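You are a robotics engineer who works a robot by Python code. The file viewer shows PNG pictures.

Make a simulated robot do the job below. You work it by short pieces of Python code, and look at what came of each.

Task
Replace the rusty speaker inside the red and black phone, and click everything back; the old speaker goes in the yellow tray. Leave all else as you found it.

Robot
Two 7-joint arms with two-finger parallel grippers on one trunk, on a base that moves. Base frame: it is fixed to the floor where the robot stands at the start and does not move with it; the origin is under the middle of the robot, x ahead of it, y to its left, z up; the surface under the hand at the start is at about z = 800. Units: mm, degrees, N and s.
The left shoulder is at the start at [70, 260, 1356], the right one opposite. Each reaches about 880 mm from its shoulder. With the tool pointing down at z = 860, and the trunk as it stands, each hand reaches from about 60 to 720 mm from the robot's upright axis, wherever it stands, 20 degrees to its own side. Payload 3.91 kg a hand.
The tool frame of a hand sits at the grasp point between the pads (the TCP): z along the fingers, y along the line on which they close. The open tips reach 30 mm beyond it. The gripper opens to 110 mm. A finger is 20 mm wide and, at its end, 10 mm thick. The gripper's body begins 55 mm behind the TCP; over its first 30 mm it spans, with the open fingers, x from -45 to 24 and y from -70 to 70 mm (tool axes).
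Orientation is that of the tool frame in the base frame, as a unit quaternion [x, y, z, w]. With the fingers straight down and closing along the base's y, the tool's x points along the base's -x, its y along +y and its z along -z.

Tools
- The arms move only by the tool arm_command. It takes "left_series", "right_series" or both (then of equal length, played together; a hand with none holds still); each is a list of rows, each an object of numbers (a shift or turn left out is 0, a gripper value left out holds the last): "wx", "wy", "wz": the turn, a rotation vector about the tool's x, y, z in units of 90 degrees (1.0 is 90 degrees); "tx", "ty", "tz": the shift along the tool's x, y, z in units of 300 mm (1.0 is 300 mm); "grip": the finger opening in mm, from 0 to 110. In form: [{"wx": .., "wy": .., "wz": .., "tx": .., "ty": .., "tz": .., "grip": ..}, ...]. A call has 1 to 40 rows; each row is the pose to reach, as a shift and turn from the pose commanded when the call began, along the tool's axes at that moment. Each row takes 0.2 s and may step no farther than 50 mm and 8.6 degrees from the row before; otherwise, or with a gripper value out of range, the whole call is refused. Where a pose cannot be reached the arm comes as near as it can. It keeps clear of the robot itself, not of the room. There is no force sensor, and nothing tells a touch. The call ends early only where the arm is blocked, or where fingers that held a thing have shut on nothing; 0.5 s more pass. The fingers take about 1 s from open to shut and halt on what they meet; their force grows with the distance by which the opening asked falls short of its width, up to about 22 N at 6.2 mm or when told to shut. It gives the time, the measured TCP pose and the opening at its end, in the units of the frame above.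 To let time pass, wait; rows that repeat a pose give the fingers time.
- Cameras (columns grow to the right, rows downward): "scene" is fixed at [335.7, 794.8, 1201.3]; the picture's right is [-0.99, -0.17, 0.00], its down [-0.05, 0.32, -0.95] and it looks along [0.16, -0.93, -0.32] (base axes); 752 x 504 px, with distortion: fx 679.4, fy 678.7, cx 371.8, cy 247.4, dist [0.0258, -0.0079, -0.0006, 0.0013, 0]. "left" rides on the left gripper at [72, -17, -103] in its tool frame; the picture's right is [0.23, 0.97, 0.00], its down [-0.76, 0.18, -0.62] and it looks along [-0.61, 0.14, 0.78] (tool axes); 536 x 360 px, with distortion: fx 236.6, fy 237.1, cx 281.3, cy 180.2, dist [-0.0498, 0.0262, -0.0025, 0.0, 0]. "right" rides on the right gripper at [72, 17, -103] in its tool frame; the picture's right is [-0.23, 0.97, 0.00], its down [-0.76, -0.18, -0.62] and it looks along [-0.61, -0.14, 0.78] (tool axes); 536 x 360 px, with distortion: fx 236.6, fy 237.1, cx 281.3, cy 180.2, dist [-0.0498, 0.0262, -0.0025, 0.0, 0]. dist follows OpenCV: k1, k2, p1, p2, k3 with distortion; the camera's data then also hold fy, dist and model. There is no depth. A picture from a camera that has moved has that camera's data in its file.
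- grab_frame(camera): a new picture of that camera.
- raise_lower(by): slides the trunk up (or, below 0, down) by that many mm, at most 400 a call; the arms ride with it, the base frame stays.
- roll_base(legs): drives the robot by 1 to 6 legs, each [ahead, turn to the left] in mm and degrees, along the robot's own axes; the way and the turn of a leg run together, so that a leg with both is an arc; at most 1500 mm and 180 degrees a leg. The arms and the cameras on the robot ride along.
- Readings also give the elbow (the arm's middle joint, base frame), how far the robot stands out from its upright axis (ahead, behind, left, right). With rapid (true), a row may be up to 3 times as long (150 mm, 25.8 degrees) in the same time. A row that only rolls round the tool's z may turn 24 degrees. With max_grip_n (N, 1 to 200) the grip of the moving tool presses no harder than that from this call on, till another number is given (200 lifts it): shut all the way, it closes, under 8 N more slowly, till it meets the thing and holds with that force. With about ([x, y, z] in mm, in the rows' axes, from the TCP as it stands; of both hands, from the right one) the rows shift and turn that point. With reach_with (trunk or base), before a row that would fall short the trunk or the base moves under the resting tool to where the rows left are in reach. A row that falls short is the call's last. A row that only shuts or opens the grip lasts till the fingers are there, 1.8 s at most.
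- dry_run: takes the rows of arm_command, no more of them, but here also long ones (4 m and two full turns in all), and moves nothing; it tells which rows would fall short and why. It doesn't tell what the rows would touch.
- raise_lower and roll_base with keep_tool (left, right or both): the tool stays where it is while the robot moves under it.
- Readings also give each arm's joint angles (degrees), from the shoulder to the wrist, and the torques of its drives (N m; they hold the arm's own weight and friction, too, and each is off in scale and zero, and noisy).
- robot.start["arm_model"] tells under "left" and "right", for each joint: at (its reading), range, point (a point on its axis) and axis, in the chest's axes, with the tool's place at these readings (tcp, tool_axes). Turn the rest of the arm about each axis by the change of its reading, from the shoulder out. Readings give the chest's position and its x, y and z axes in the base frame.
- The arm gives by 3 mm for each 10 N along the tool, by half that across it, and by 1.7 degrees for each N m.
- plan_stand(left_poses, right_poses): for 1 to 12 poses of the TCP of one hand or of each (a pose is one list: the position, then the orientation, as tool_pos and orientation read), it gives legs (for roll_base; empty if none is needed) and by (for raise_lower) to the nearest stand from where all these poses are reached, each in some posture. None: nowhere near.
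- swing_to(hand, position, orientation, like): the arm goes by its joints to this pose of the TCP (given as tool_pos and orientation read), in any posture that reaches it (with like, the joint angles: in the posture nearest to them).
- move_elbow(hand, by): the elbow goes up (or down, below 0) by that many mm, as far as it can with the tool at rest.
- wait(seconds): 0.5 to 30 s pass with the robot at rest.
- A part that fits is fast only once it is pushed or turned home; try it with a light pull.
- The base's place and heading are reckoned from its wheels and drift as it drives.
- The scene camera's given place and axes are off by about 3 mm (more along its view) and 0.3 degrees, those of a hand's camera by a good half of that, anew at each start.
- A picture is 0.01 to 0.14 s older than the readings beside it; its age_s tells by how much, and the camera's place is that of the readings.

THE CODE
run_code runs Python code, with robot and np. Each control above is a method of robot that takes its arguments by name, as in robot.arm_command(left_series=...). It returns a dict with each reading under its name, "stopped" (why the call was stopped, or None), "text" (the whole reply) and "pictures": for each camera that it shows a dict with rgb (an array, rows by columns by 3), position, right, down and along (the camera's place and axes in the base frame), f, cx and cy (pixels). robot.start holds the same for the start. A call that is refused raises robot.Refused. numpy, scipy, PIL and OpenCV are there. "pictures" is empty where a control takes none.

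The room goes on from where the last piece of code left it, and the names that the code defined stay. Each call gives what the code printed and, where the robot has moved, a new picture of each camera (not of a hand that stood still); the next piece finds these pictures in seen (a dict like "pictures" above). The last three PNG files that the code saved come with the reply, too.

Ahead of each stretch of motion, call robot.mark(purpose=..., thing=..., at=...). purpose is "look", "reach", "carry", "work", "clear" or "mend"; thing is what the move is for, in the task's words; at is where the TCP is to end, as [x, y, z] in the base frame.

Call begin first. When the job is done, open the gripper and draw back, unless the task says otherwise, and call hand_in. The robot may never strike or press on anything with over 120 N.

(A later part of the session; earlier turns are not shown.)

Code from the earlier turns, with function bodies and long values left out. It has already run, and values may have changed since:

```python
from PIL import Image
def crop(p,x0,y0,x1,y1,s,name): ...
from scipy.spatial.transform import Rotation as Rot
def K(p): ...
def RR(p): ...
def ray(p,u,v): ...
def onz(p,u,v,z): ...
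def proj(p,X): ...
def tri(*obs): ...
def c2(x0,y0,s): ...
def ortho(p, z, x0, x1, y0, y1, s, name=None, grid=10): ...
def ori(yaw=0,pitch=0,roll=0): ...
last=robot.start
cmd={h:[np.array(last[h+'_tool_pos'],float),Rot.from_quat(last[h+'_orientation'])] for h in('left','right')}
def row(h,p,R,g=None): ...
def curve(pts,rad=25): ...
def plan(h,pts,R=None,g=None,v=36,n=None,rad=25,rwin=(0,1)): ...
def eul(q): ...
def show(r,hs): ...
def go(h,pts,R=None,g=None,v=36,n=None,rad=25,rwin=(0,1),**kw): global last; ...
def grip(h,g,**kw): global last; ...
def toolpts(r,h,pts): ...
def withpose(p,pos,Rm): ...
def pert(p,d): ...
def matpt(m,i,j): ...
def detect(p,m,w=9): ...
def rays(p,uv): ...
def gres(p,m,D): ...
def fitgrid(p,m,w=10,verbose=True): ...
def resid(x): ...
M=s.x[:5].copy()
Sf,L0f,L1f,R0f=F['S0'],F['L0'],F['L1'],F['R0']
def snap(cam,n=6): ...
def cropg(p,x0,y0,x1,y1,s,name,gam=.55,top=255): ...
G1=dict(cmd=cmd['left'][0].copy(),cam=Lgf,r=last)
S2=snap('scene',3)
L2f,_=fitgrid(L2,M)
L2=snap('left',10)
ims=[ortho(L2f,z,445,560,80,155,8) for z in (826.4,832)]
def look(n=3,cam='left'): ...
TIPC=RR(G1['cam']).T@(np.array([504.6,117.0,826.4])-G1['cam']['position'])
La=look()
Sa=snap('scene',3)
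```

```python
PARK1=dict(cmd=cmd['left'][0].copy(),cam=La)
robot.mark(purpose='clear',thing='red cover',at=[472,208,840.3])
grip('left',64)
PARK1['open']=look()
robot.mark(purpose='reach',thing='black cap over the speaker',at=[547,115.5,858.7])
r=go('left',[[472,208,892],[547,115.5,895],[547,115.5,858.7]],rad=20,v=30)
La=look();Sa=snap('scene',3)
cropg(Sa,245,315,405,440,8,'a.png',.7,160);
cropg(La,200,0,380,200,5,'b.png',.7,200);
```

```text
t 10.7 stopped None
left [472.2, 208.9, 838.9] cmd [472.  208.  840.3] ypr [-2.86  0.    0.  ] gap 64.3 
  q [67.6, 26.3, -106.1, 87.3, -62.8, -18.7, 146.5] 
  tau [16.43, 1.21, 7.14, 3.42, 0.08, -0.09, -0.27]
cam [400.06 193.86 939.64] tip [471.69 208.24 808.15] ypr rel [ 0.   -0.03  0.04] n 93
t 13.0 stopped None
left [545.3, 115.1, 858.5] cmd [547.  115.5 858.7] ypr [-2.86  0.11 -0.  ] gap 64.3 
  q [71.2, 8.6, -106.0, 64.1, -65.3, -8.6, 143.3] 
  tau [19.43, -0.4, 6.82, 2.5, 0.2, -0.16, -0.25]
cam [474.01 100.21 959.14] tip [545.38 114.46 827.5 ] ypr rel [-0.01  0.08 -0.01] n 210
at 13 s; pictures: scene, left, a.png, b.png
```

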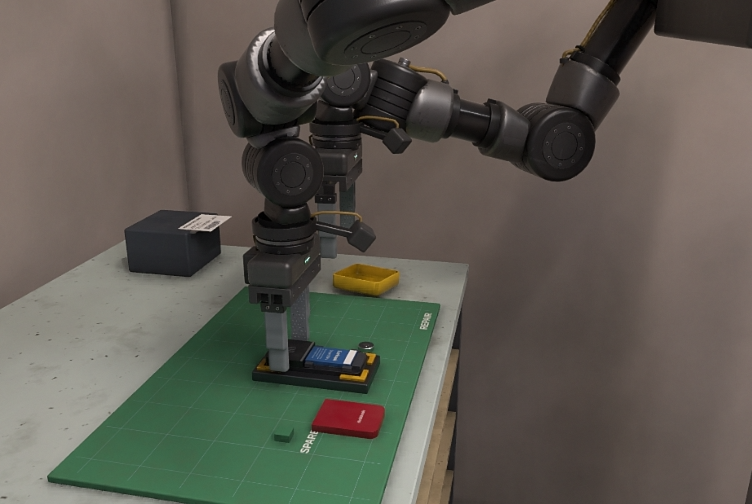

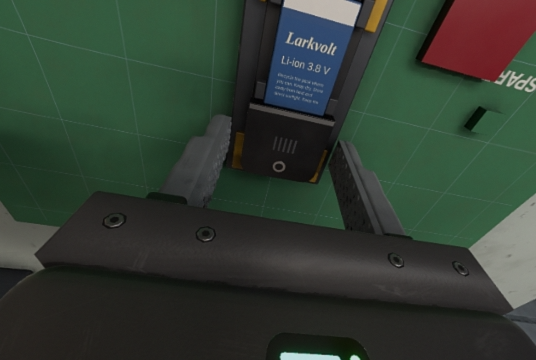

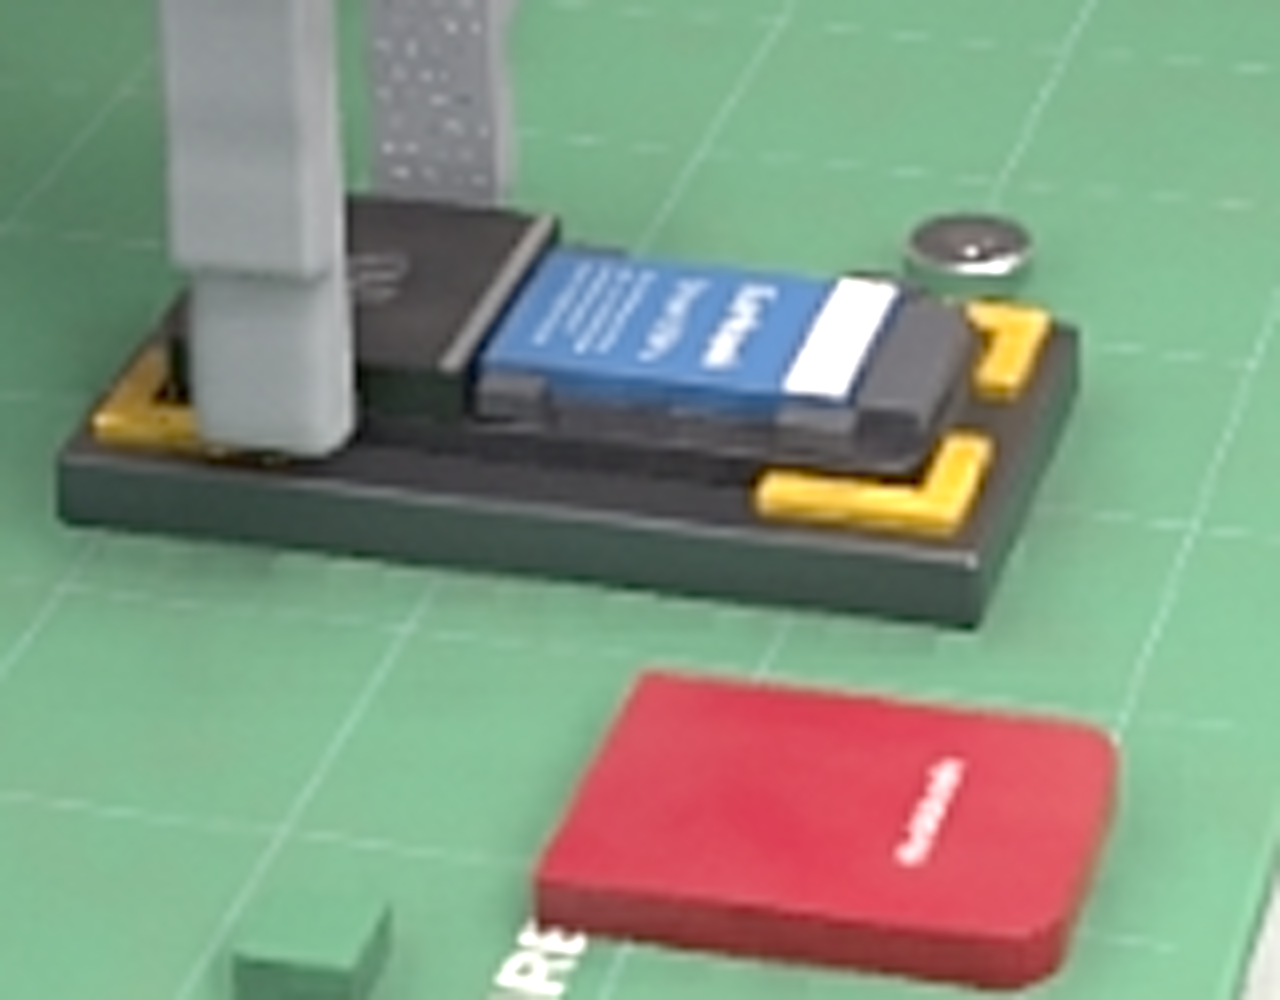

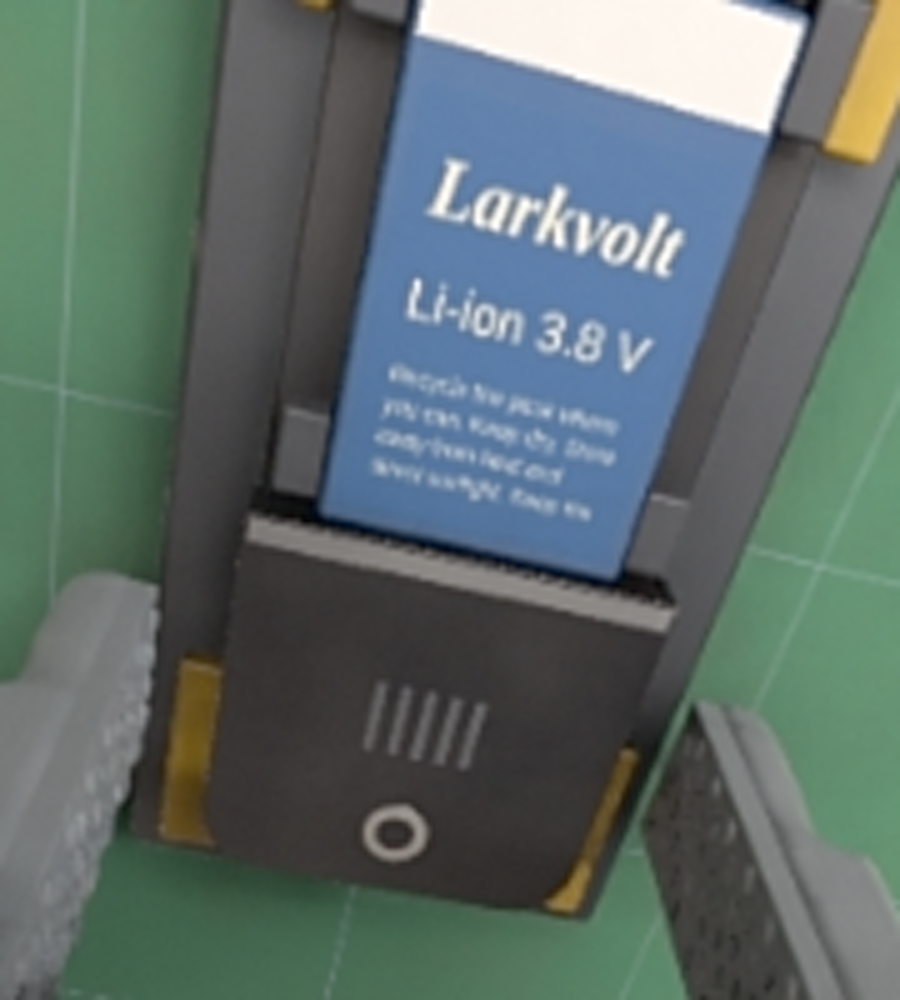

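```python
L3=La;S3=Sa
grip('left',0)
G2=dict(cmd=cmd['left'][0].copy(),cam=look(6),r=last)
robot.mark(purpose='work',thing='black cap over the speaker',at=[547,115.5,864.7])
r=go('left',[547,115.5,864.7],n=4)
La=look();Sa=snap('scene',3)
cropg(Sa,245,315,385,400,10,'a.png',.7,160);
cropg(La,200,0,380,200,5,'b.png',.7,200);
```

```text
t 14.2 stopped None
left [545.4, 115.1, 858.3] cmd [547.  115.5 858.7] ypr [-2.98  0.12  0.34] gap 48.6 
  q [71.2, 8.4, -106.1, 63.9, -65.4, -8.8, 143.4] 
  tau [19.54, -2.02, 7.25, 2.67, 0.54, 0.16, -0.27]
cam [473.98  99.66 958.63] tip [545.66 114.52 827.22] ypr rel [-0.03 -0.05  0.27] n 220
t 15.4 stopped None
left [546.6, 115.9, 862.8] cmd [547.  115.5 864.7] ypr [-2.98  0.12  0.23] gap 48.6 
  q [71.7, 8.9, -105.6, 65.0, -65.9, -8.9, 143.8] 
  tau [19.68, -1.45, 6.85, 1.95, 0.04, -0.01, -0.31]
cam [474.53 100.44 964.04] tip [546.22 115.06 832.61] ypr rel [-0.02 -0.06  0.15] n 232
at 15 s; pictures: scene, left, a.png, b.png
```

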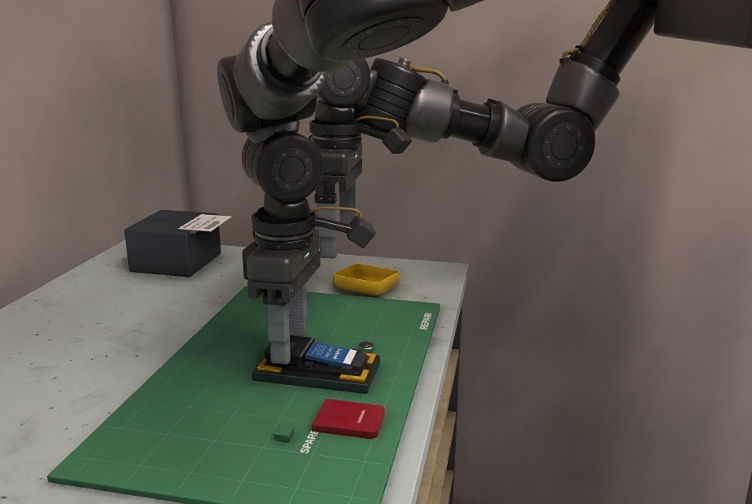

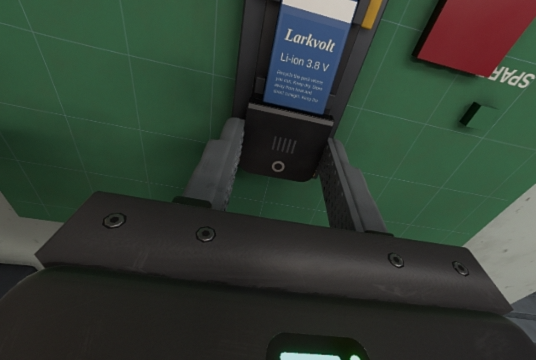

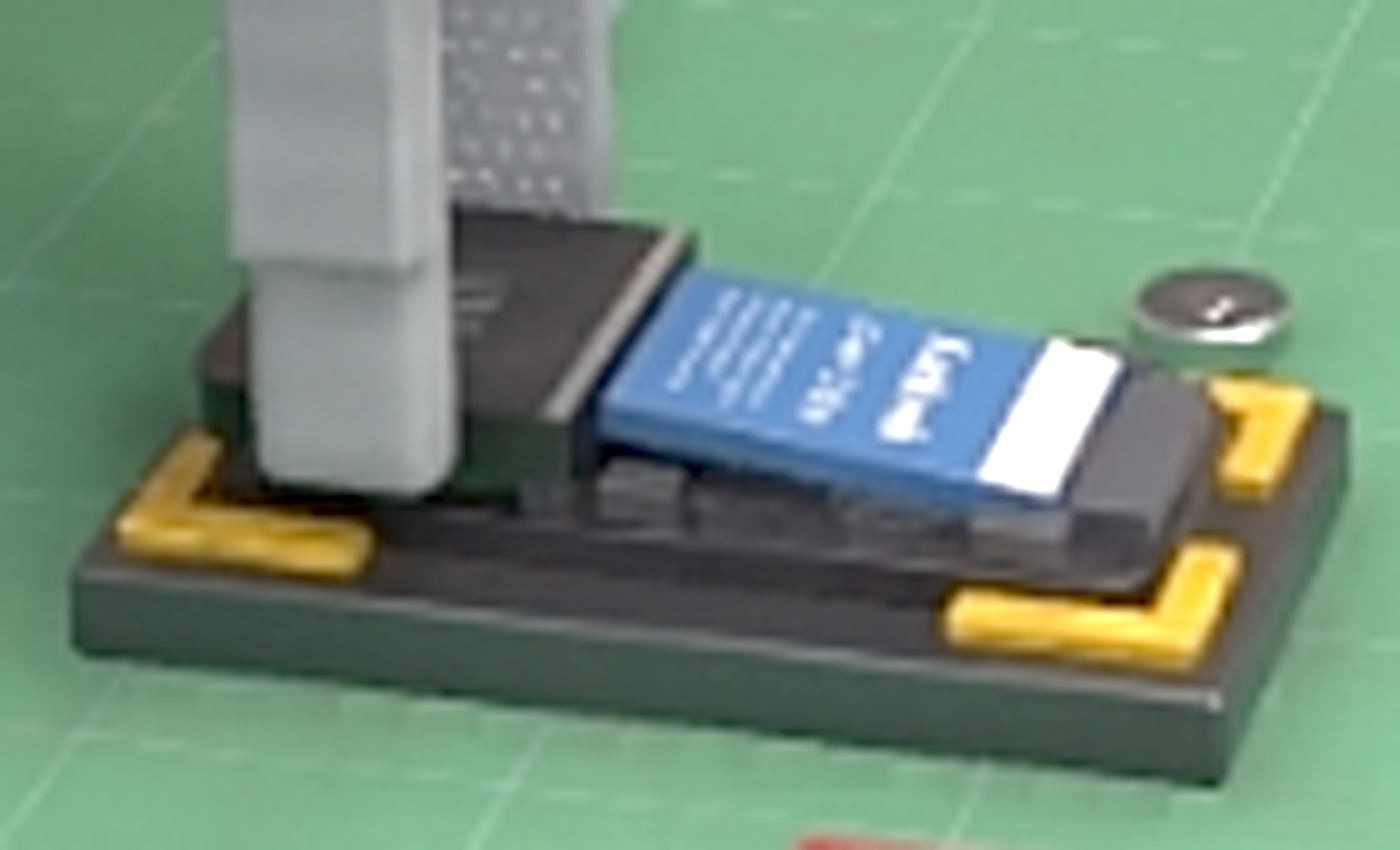

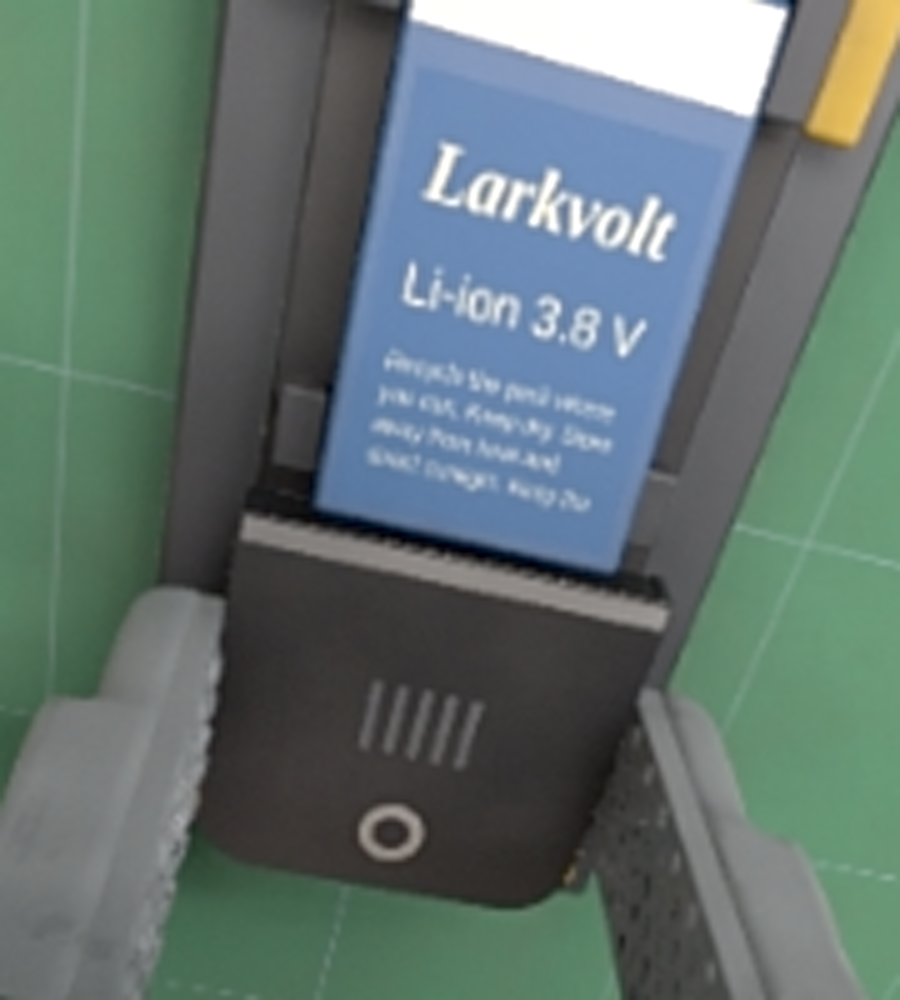

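```python
G2['up']=La
robot.mark(purpose='work',thing='black cap over the speaker',at=[546.8,115.3,858.9])
r=go('left',[546.8,115.3,858.9],n=4)
La=look();Sa=snap('scene',3)
cropg(Sa,245,315,385,400,10,'a.png',.7,160);
Sf_=lambda p: withpose(p,Sf['position'],RR(Sf))
k8=c2(245,315,8);k5=c2(200,0,5);k6=c2(80,30,6)
print('white corners',tri((Sf,*k8(785,390)),(L3,*k5(768,132)),(L2f,*k6(545,583))),tri((Sf,*k8(838,279)),(L3,*k5(414,35)),(L2f,*k6(226,518))))
ims=[ortho(q,832.4,455,575,85,150,7) for q in (L2f,L3,La)]
Image.fromarray(np.hstack(ims)).save('c.png')
```

```text
t 16.3 stopped None
left [545.8, 114.9, 857.2] cmd [546.8 115.3 858.9] ypr [-2.86  0.12  0.11] gap 48.6 
  q [71.2, 8.7, -105.8, 64.2, -65.5, -8.9, 143.3] 
  tau [18.97, -1.54, 6.79, 2.04, 0.23, -0.09, -0.32]
cam [473.82 100.34 959.25] tip [545.39 114.8  827.74] ypr rel [-0.03 -0.    0.09] n 223
white corners (array([478.9, 134.6, 832.9]), [0.4, 0.1, 0.5]) (array([477.6, 101.6, 832.9]), [0.2, 0.1, 0.2])
at 16 s; pictures: scene, left, a.png, c.png
```

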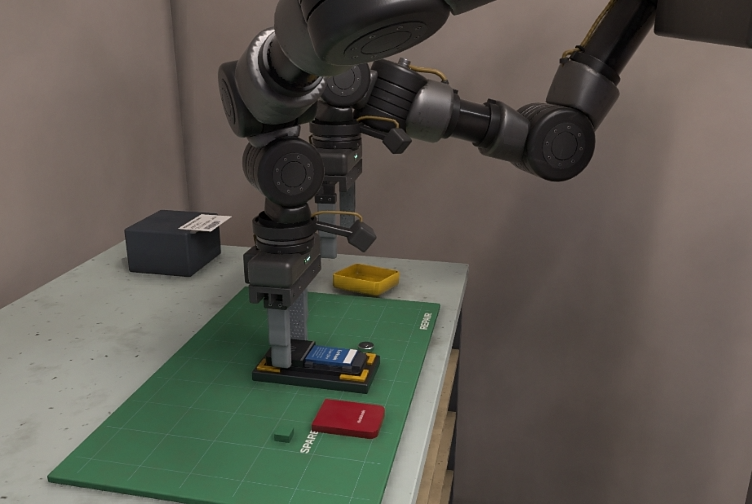

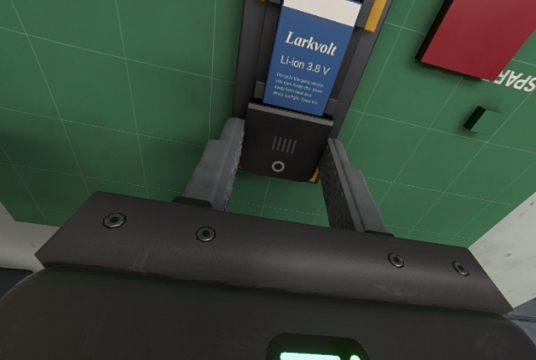

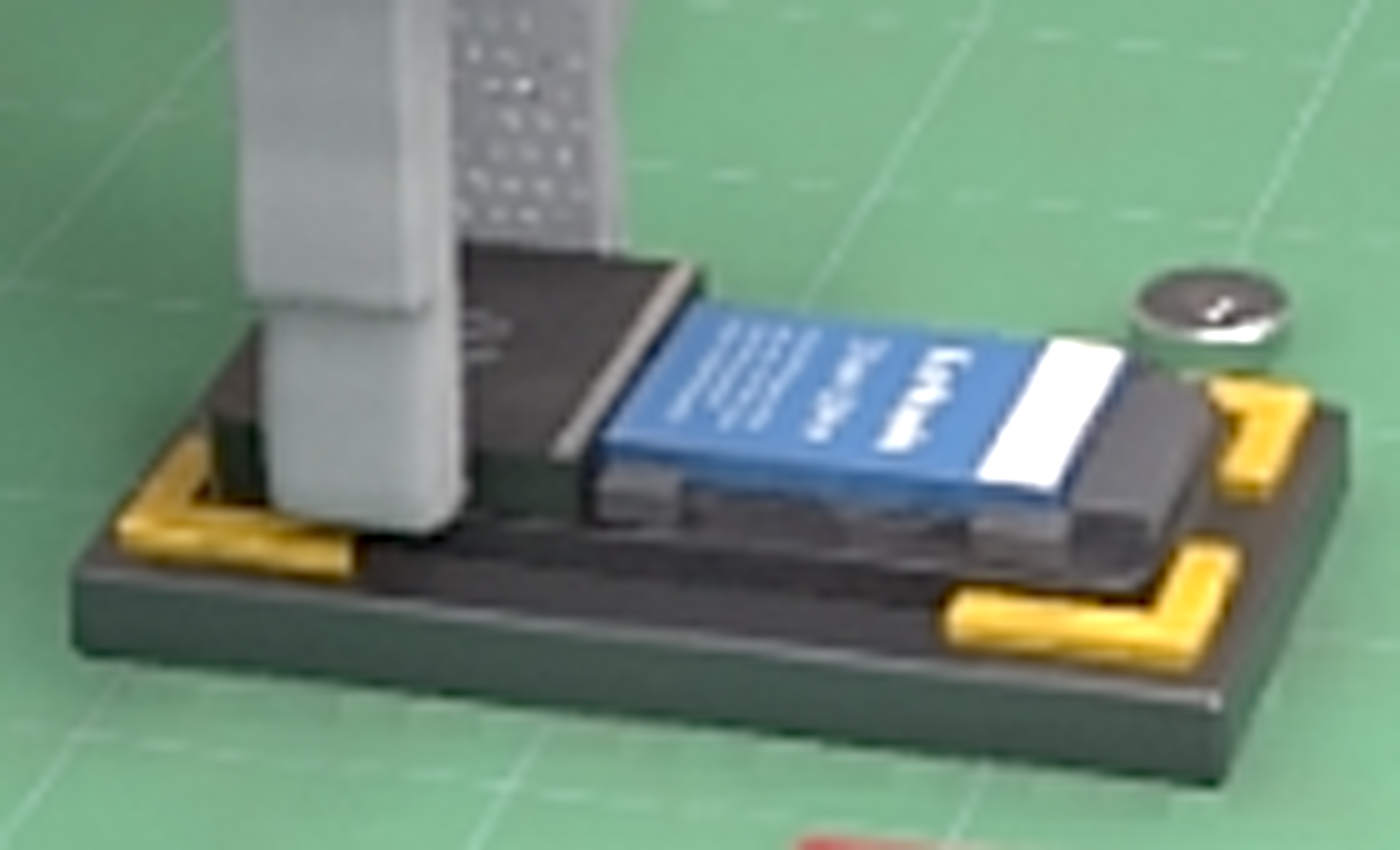

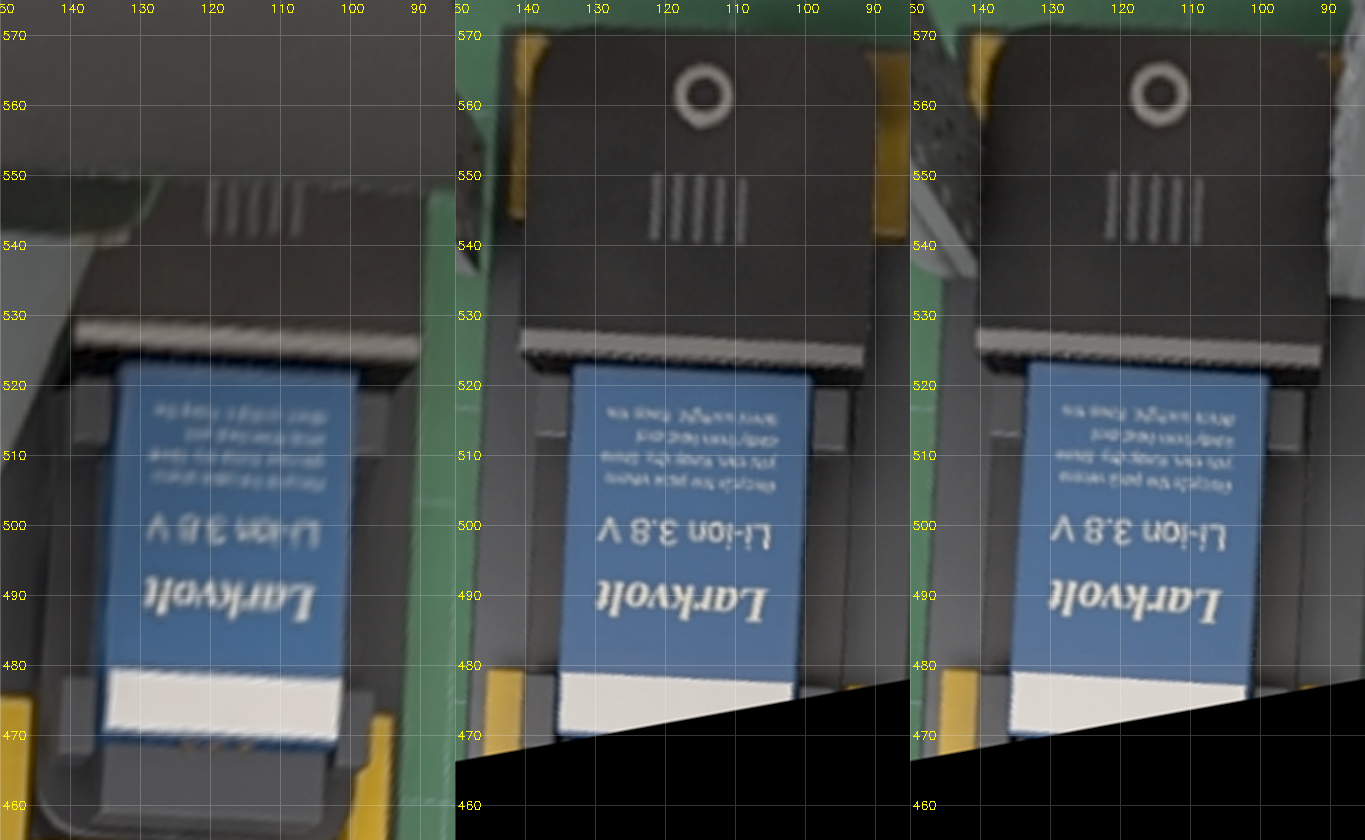

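```python
robot.mark(purpose='reach',thing='battery',at=[495.5,117.9,858.8])
grip('left',60)
Lc=look()
r=go('left',[[521,116.6,865],[495.5,117.9,858.8]],n=5)
La=look()
if abs(La['tip']-[494.8,117.4,827.7]).max()<1.2:
    grip('left',0)
    G3=dict(cmd=cmd['left'][0].copy(),cam=look(6),r=last); La=G3['cam']
Sa=snap('scene',3)
cropg(Sa,245,315,385,400,10,'a.png',.7,160);
cropg(La,200,20,380,220,5,'b.png',.7,200);
```

```text
t 17.1 stopped None
left [544.1, 115.3, 857.3] cmd [546.8 115.3 858.9] ypr [-2.86  0.12  0.23] gap 59.6 
  q [71.1, 8.6, -105.8, 64.0, -65.4, -8.9, 143.2] 
  tau [19.05, -0.88, 6.66, 2.46, 0.08, -0.13, -0.27]
cam [474.12 100.46 958.54] tip [545.74 114.97 827.06] ypr rel [-0.05 -0.02  0.12] n 209
t 18.6 stopped None
left [495.1, 117.1, 858.2] cmd [495.5 117.9 858.8] ypr [-2.86  0.12  0.23] gap 59.6 
  q [70.2, 12.9, -105.8, 79.0, -66.7, -15.1, 152.7] 
  tau [17.3, 0.17, 6.98, 2.58, 0.16, 0.0, -0.27]
cam [423.42 101.83 959.09] tip [494.9  116.39 827.54] ypr rel [-0.06  0.04  0.15] n 163
t 19.4 stopped None
left [495.9, 117.2, 857.5] cmd [495.5 117.9 858.8] ypr [-2.86  0.12  0.23] gap 33.0 
  q [70.2, 12.9, -105.8, 78.9, -66.6, -15.1, 152.6] 
  tau [17.82, -1.03, 7.47, 2.98, 0.27, -0.02, -0.28]
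cam [423.71 102.49 958.68] tip [495.08 117.08 827.07] ypr rel [-0.08  0.09  0.17] n 190
at 19 s; pictures: scene, left, a.png, b.png
```

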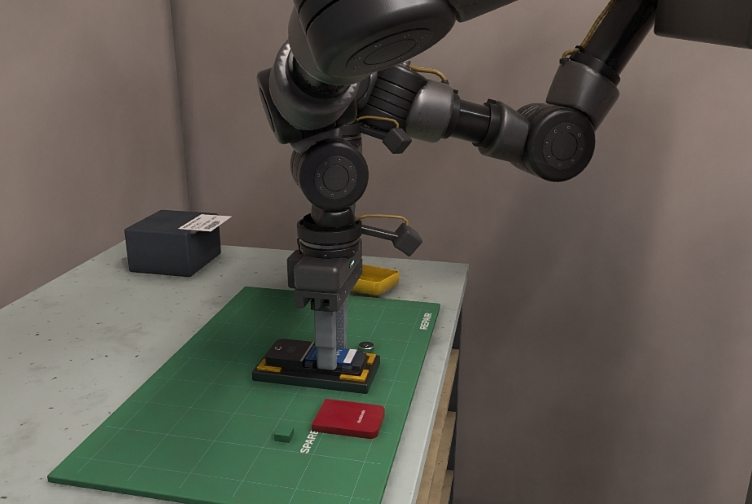

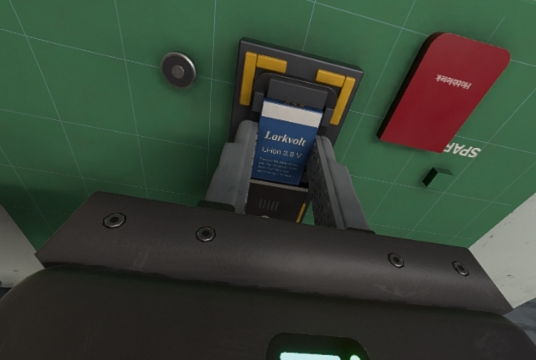

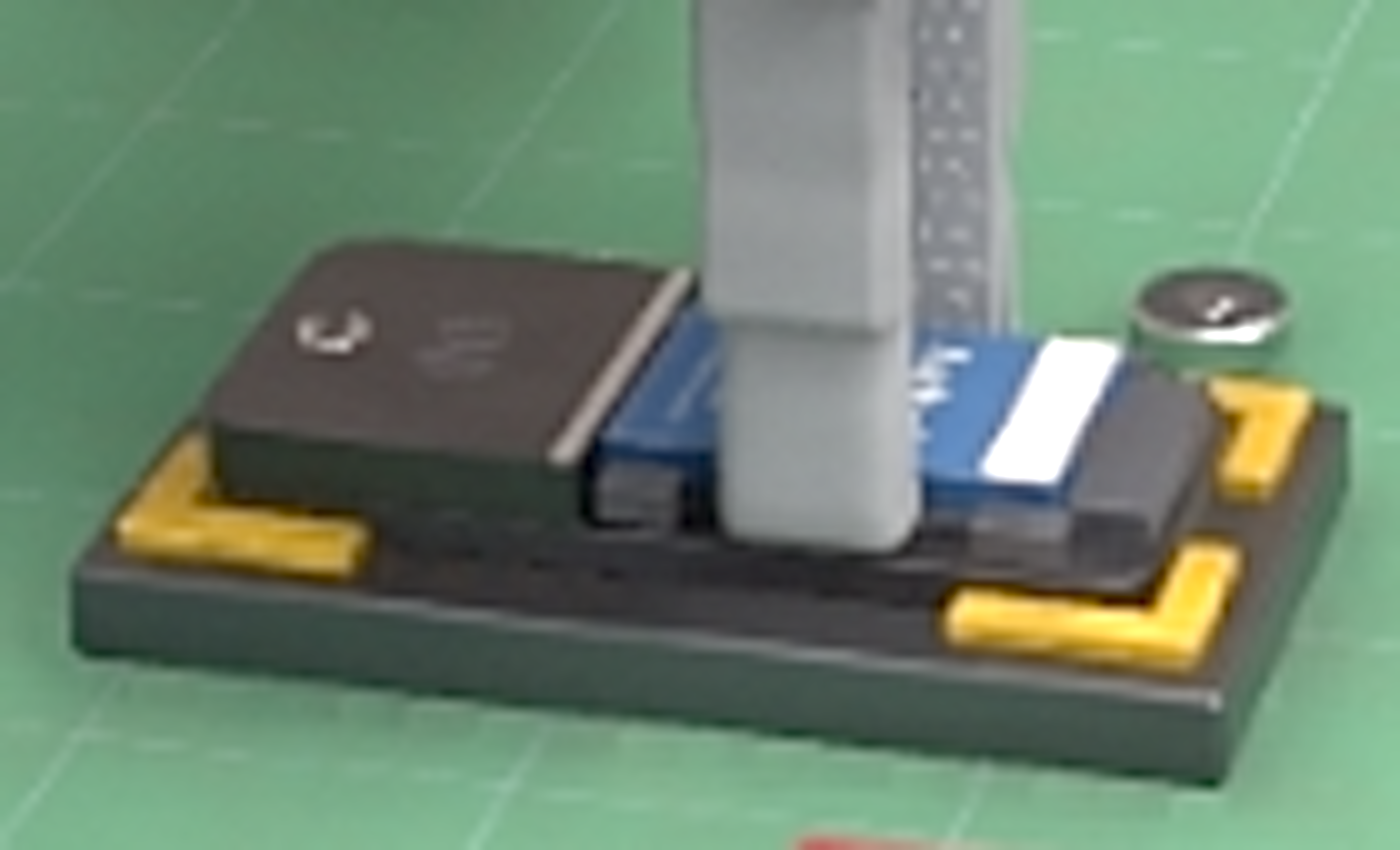

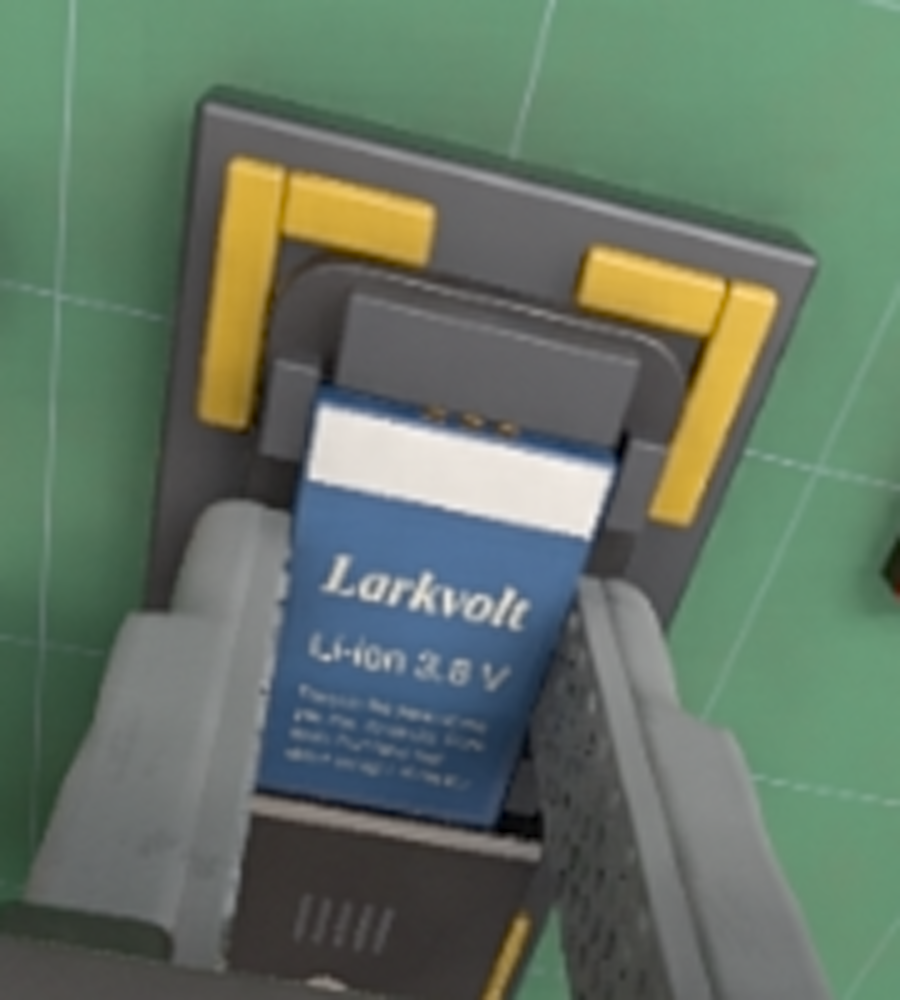

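```python
robot.mark(purpose='carry',thing='battery',at=[562,202,840.3])
r=go('left',[495.7,117.9,870],n=4)
La=look();Sa=snap('scene',3)
cropg(Sa,245,315,385,400,10,'a.png',.7,160);
cropg(La,200,20,380,220,5,'b.png',.7,200);
kt=c2(320,250,8);kr=c2(90,30,6)
for s_,r_ in (((108,195),(722,668)),((290,108),(298,612)),((634,172),(160,155)),((462,260),(665,200))):
    print(tri((Sf,*kt(*s_)),(R0f,*kr(*r_))))
```

```text
t 20.5 stopped None
left [496.0, 117.0, 869.2] cmd [495.7 117.9 870. ] ypr [-2.86  0.12  0.23] gap 33.0 
  q [71.2, 13.4, -105.0, 80.7, -68.1, -14.9, 153.8] 
  tau [18.24, -0.15, 7.64, 2.94, 0.0, -0.01, -0.24]
cam [423.91 102.31 970.54] tip [495.29 116.8  838.92] ypr rel [-0.08  0.09  0.13] n 213
(array([ 551.1, -138.1,  830.1]), [0.3, 0.3])
(array([ 528.8, -210.8,  822. ]), [1.2, 1.2])
(array([ 457.9, -187.6,  822. ]), [0.7, 0.7])
(array([ 479.8, -115.6,  830.6]), [0.1, 0.1])
at 21 s; pictures: scene, left, a.png, b.png
```

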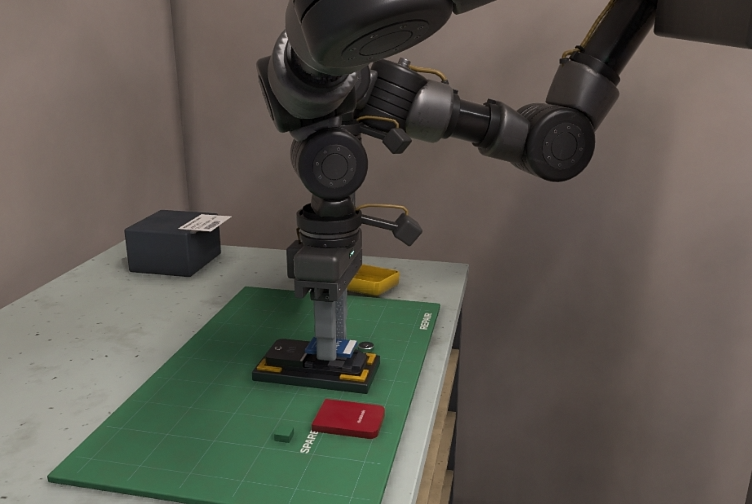

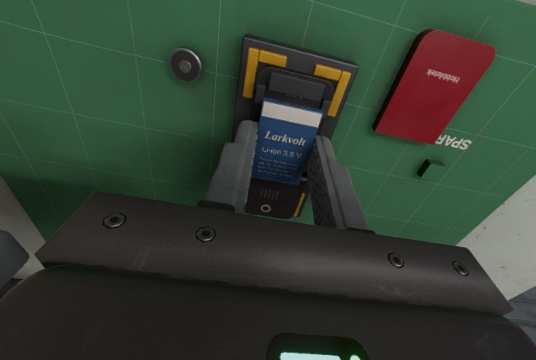

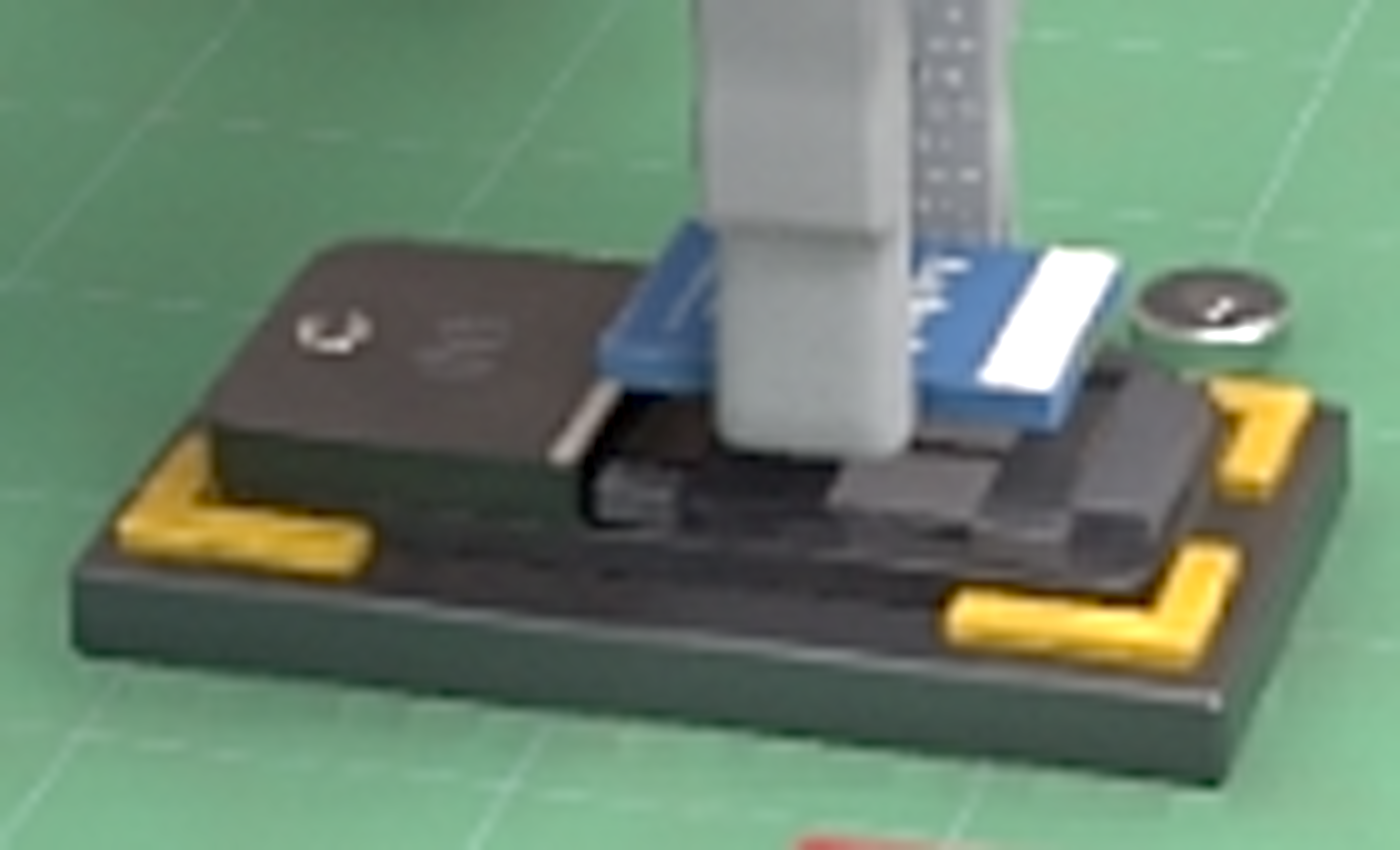

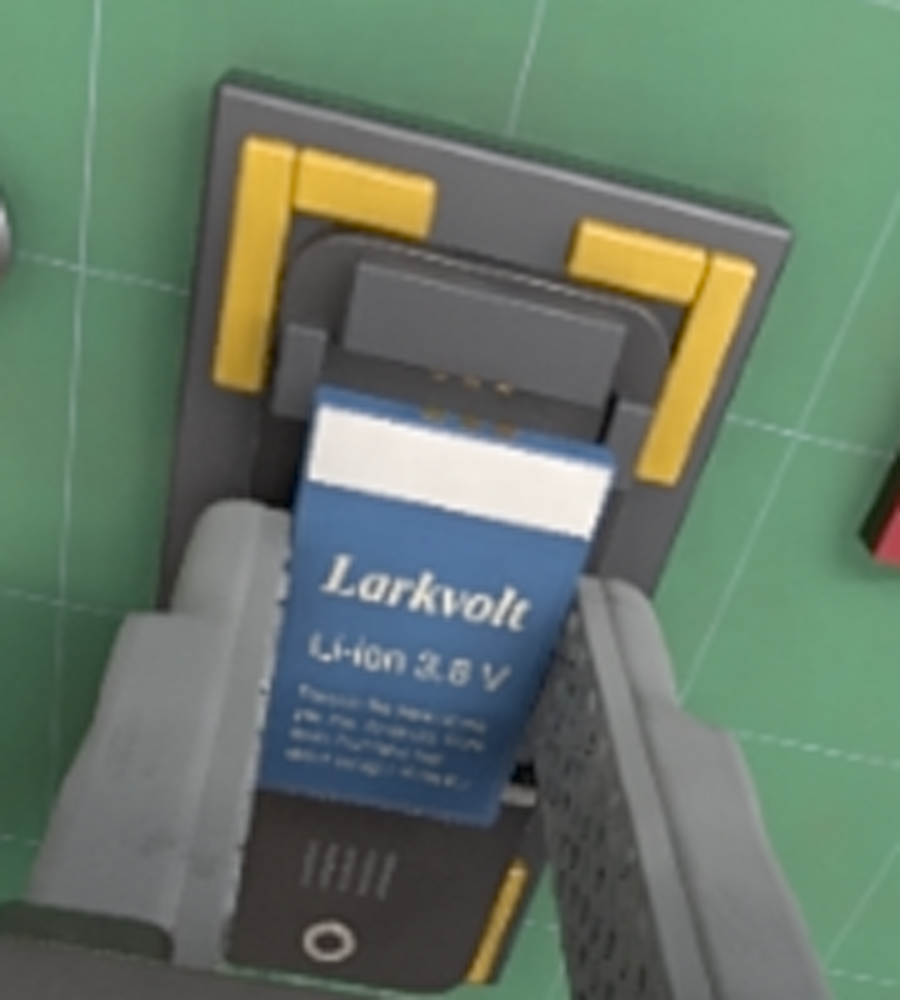

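```python
r=go('left',[[498,121,890],[562,202,888],[562,202,840.5]],rad=20,v=30)
La=look();Sa=snap('scene',3)
cropg(Sa,205,315,385,440,7,'a.png',.7,160);
cropg(La,30,0,380,200,4,'b.png',.7,200);
```

```text
t 22.6 stopped None
left [560.7, 202.7, 839.6] cmd [562.  202.  840.5] ypr [-2.86  0.12  0.11] gap 33.0 
  q [70.6, 17.1, -108.1, 63.0, -60.8, -6.3, 134.4] 
  tau [19.12, 1.11, 6.57, 1.68, 0.16, -0.06, -0.28]
cam [488.41 187.07 940.23] tip [560.   201.57 808.73] ypr rel [-0.08 -0.    0.14] n 108
at 23 s; pictures: scene, left, a.png, b.png
```

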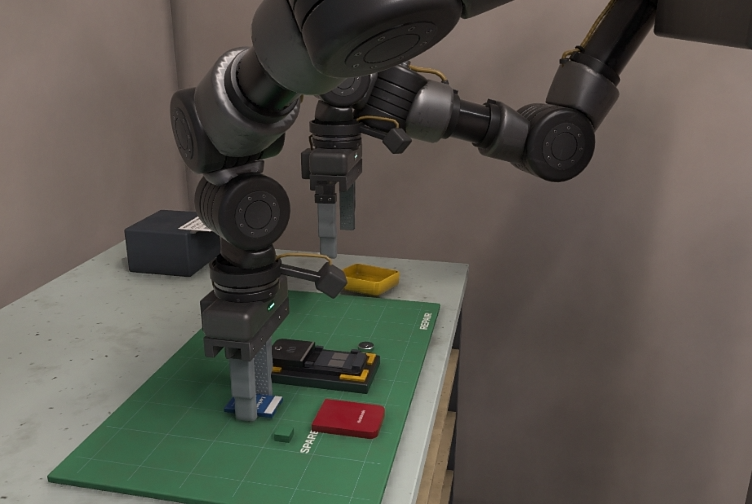

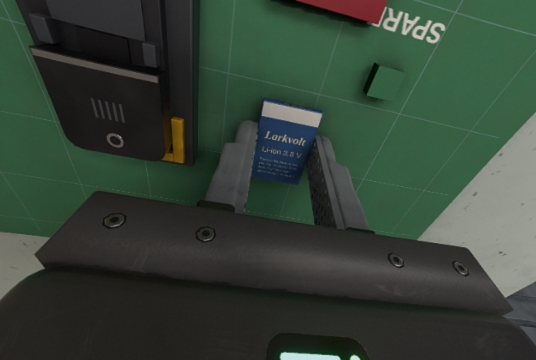

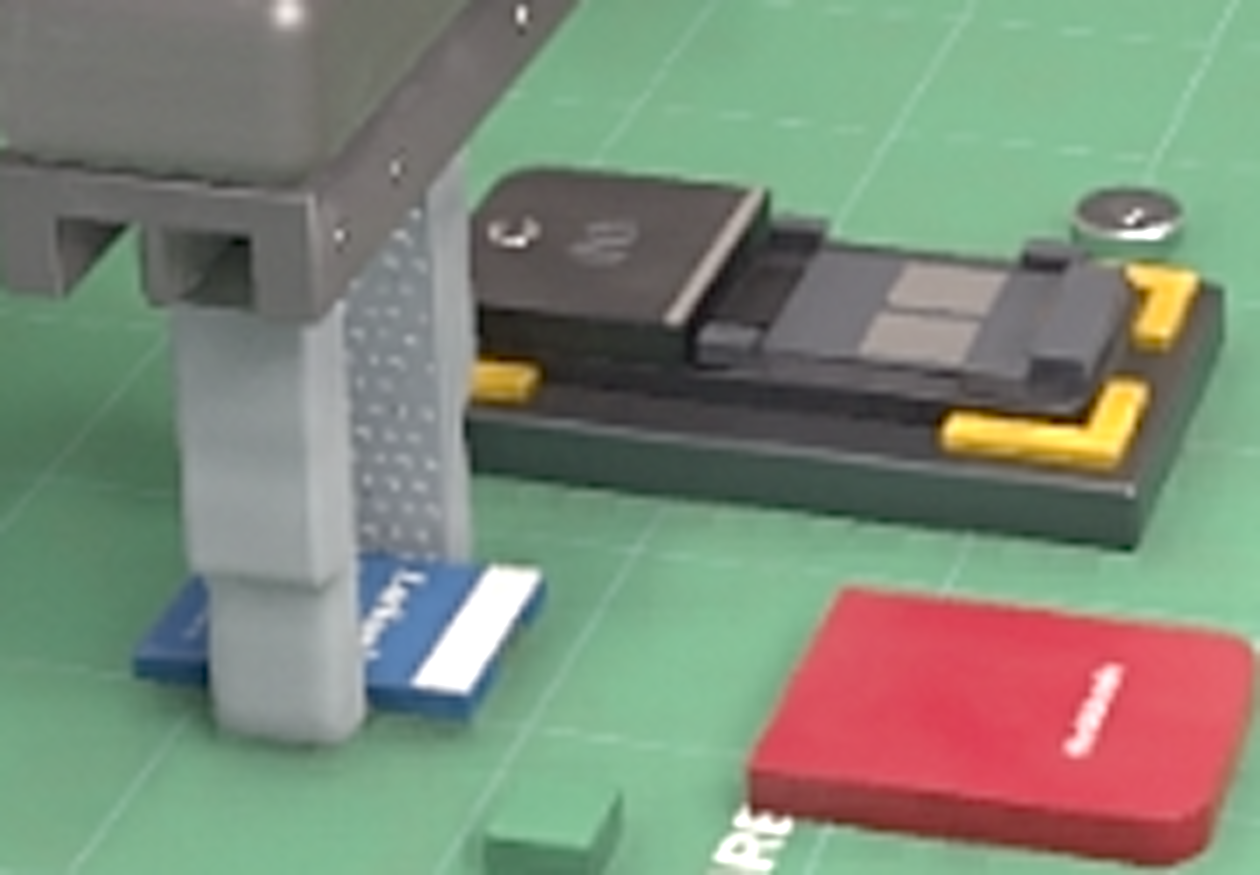

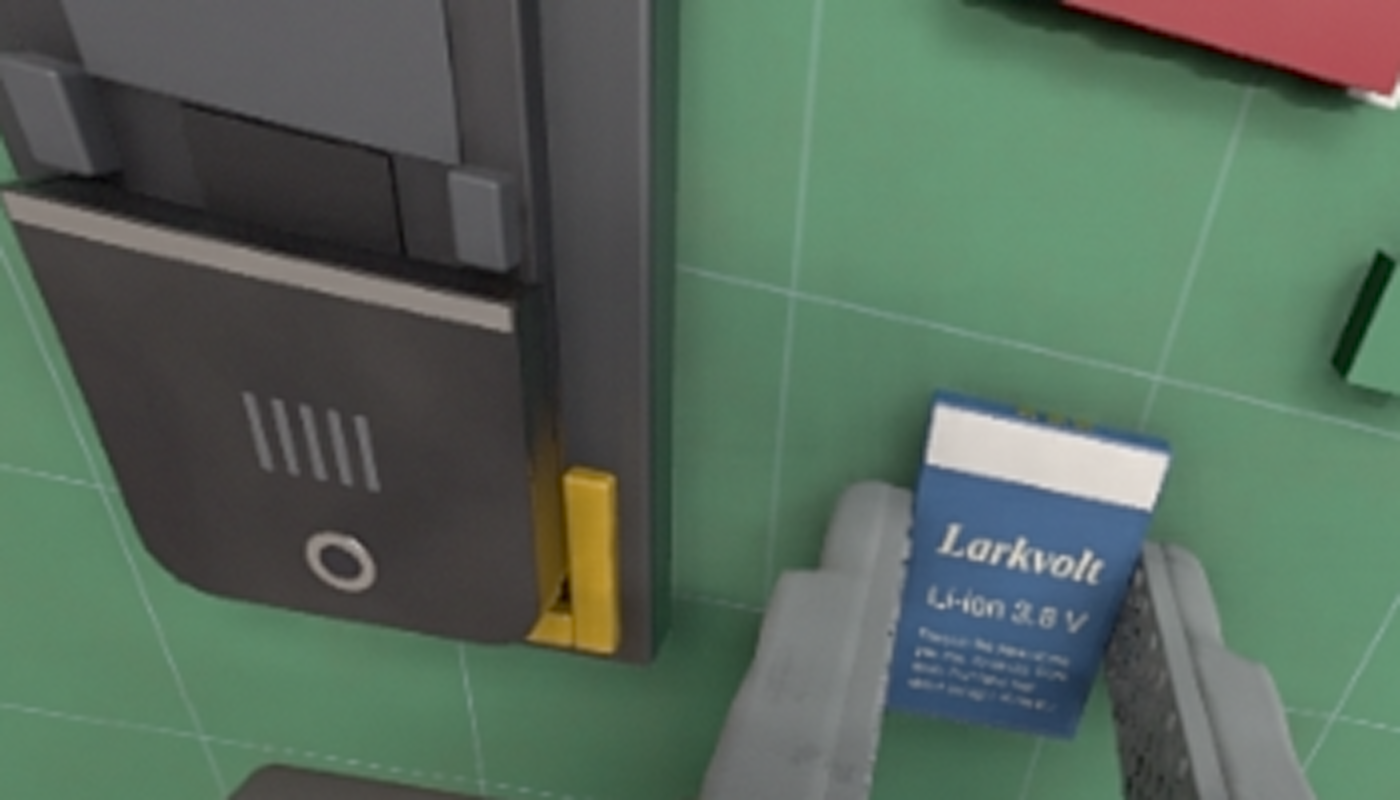

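```python
L4=La;S4=Sa
PARK2=dict(cmd=cmd['left'][0].copy(),cam=La)
robot.mark(purpose='clear',thing='battery',at=[562,202,840.5])
grip('left',44)
PARK2['open']=look()
robot.mark(purpose='reach',thing='black cap over the speaker',at=[547,115.8,858.7])
r=go('left',[[562,202,890],[547,115.8,892],[547,115.8,858.7]],g=63,rad=20,v=30)
La=look()
if abs(La['tip']-[545.8,115,827.5]).max()<1.3:
    grip('left',0)
    G2b=dict(cmd=cmd['left'][0].copy(),cam=look(6),r=last)
    robot.mark(purpose='work',thing='black cap over the speaker',at=[546.7,115.8,872])
    r=go('left',[546.7,115.8,872],n=5)
    La=look()
Sa=snap('scene',3)
cropg(Sa,205,315,385,440,7,'a.png',.7,160);
cropg(La,200,0,380,200,5,'b.png',.7,200);
```

```text
t 23.4 stopped None
left [561.0, 202.6, 839.2] cmd [562.  202.  840.5] ypr [-2.86  0.12  0.11] gap 44.2 
  q [70.6, 17.0, -108.1, 62.8, -60.8, -6.2, 134.3] 
  tau [19.19, 0.34, 6.43, 1.82, 0.07, -0.1, -0.27]
cam [488.78 186.93 939.86] tip [560.32 201.49 808.34] ypr rel [-0.05  0.02  0.15] n 104
t 25.4 stopped None
left [545.2, 113.9, 857.6] cmd [547.  115.8 858.7] ypr [-2.86  0.23  0.11] gap 63.0 
  q [71.2, 8.4, -106.3, 63.8, -65.2, -8.5, 143.3] 
  tau [19.13, -0.81, 6.71, 2.31, 0.2, -0.17, -0.27]
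cam [474.35  99.96 958.04] tip [545.74 114.43 826.43] ypr rel [-0.05  0.08  0.11] n 202
t 26.5 stopped None
left [546.3, 115.6, 857.0] cmd [547.  115.8 858.7] ypr [-2.86  0.12  0.23] gap 48.6 
  q [71.3, 8.5, -106.2, 64.1, -65.3, -8.7, 143.5] 
  tau [17.62, -2.09, 6.44, 2.65, -0.17, 0.37, -0.27]
cam [474.25 100.32 958.56] tip [545.91 115.03 827.12] ypr rel [-0.06 -0.04  0.22] n 211
t 27.8 stopped None
left [544.6, 115.8, 870.4] cmd [546.7 115.8 872. ] ypr [-2.86  0.12  0.23] gap 48.6 
  q [72.5, 9.4, -105.2, 66.6, -66.9, -9.0, 144.8] 
  tau [19.35, -0.37, 7.09, 2.26, 0.02, -0.03, -0.3]
cam [473.68 100.84 972.49] tip [545.34 115.5  841.04] ypr rel [-0.07 -0.03  0.2 ] n 240
at 28 s; pictures: scene, left, a.png, b.png
```

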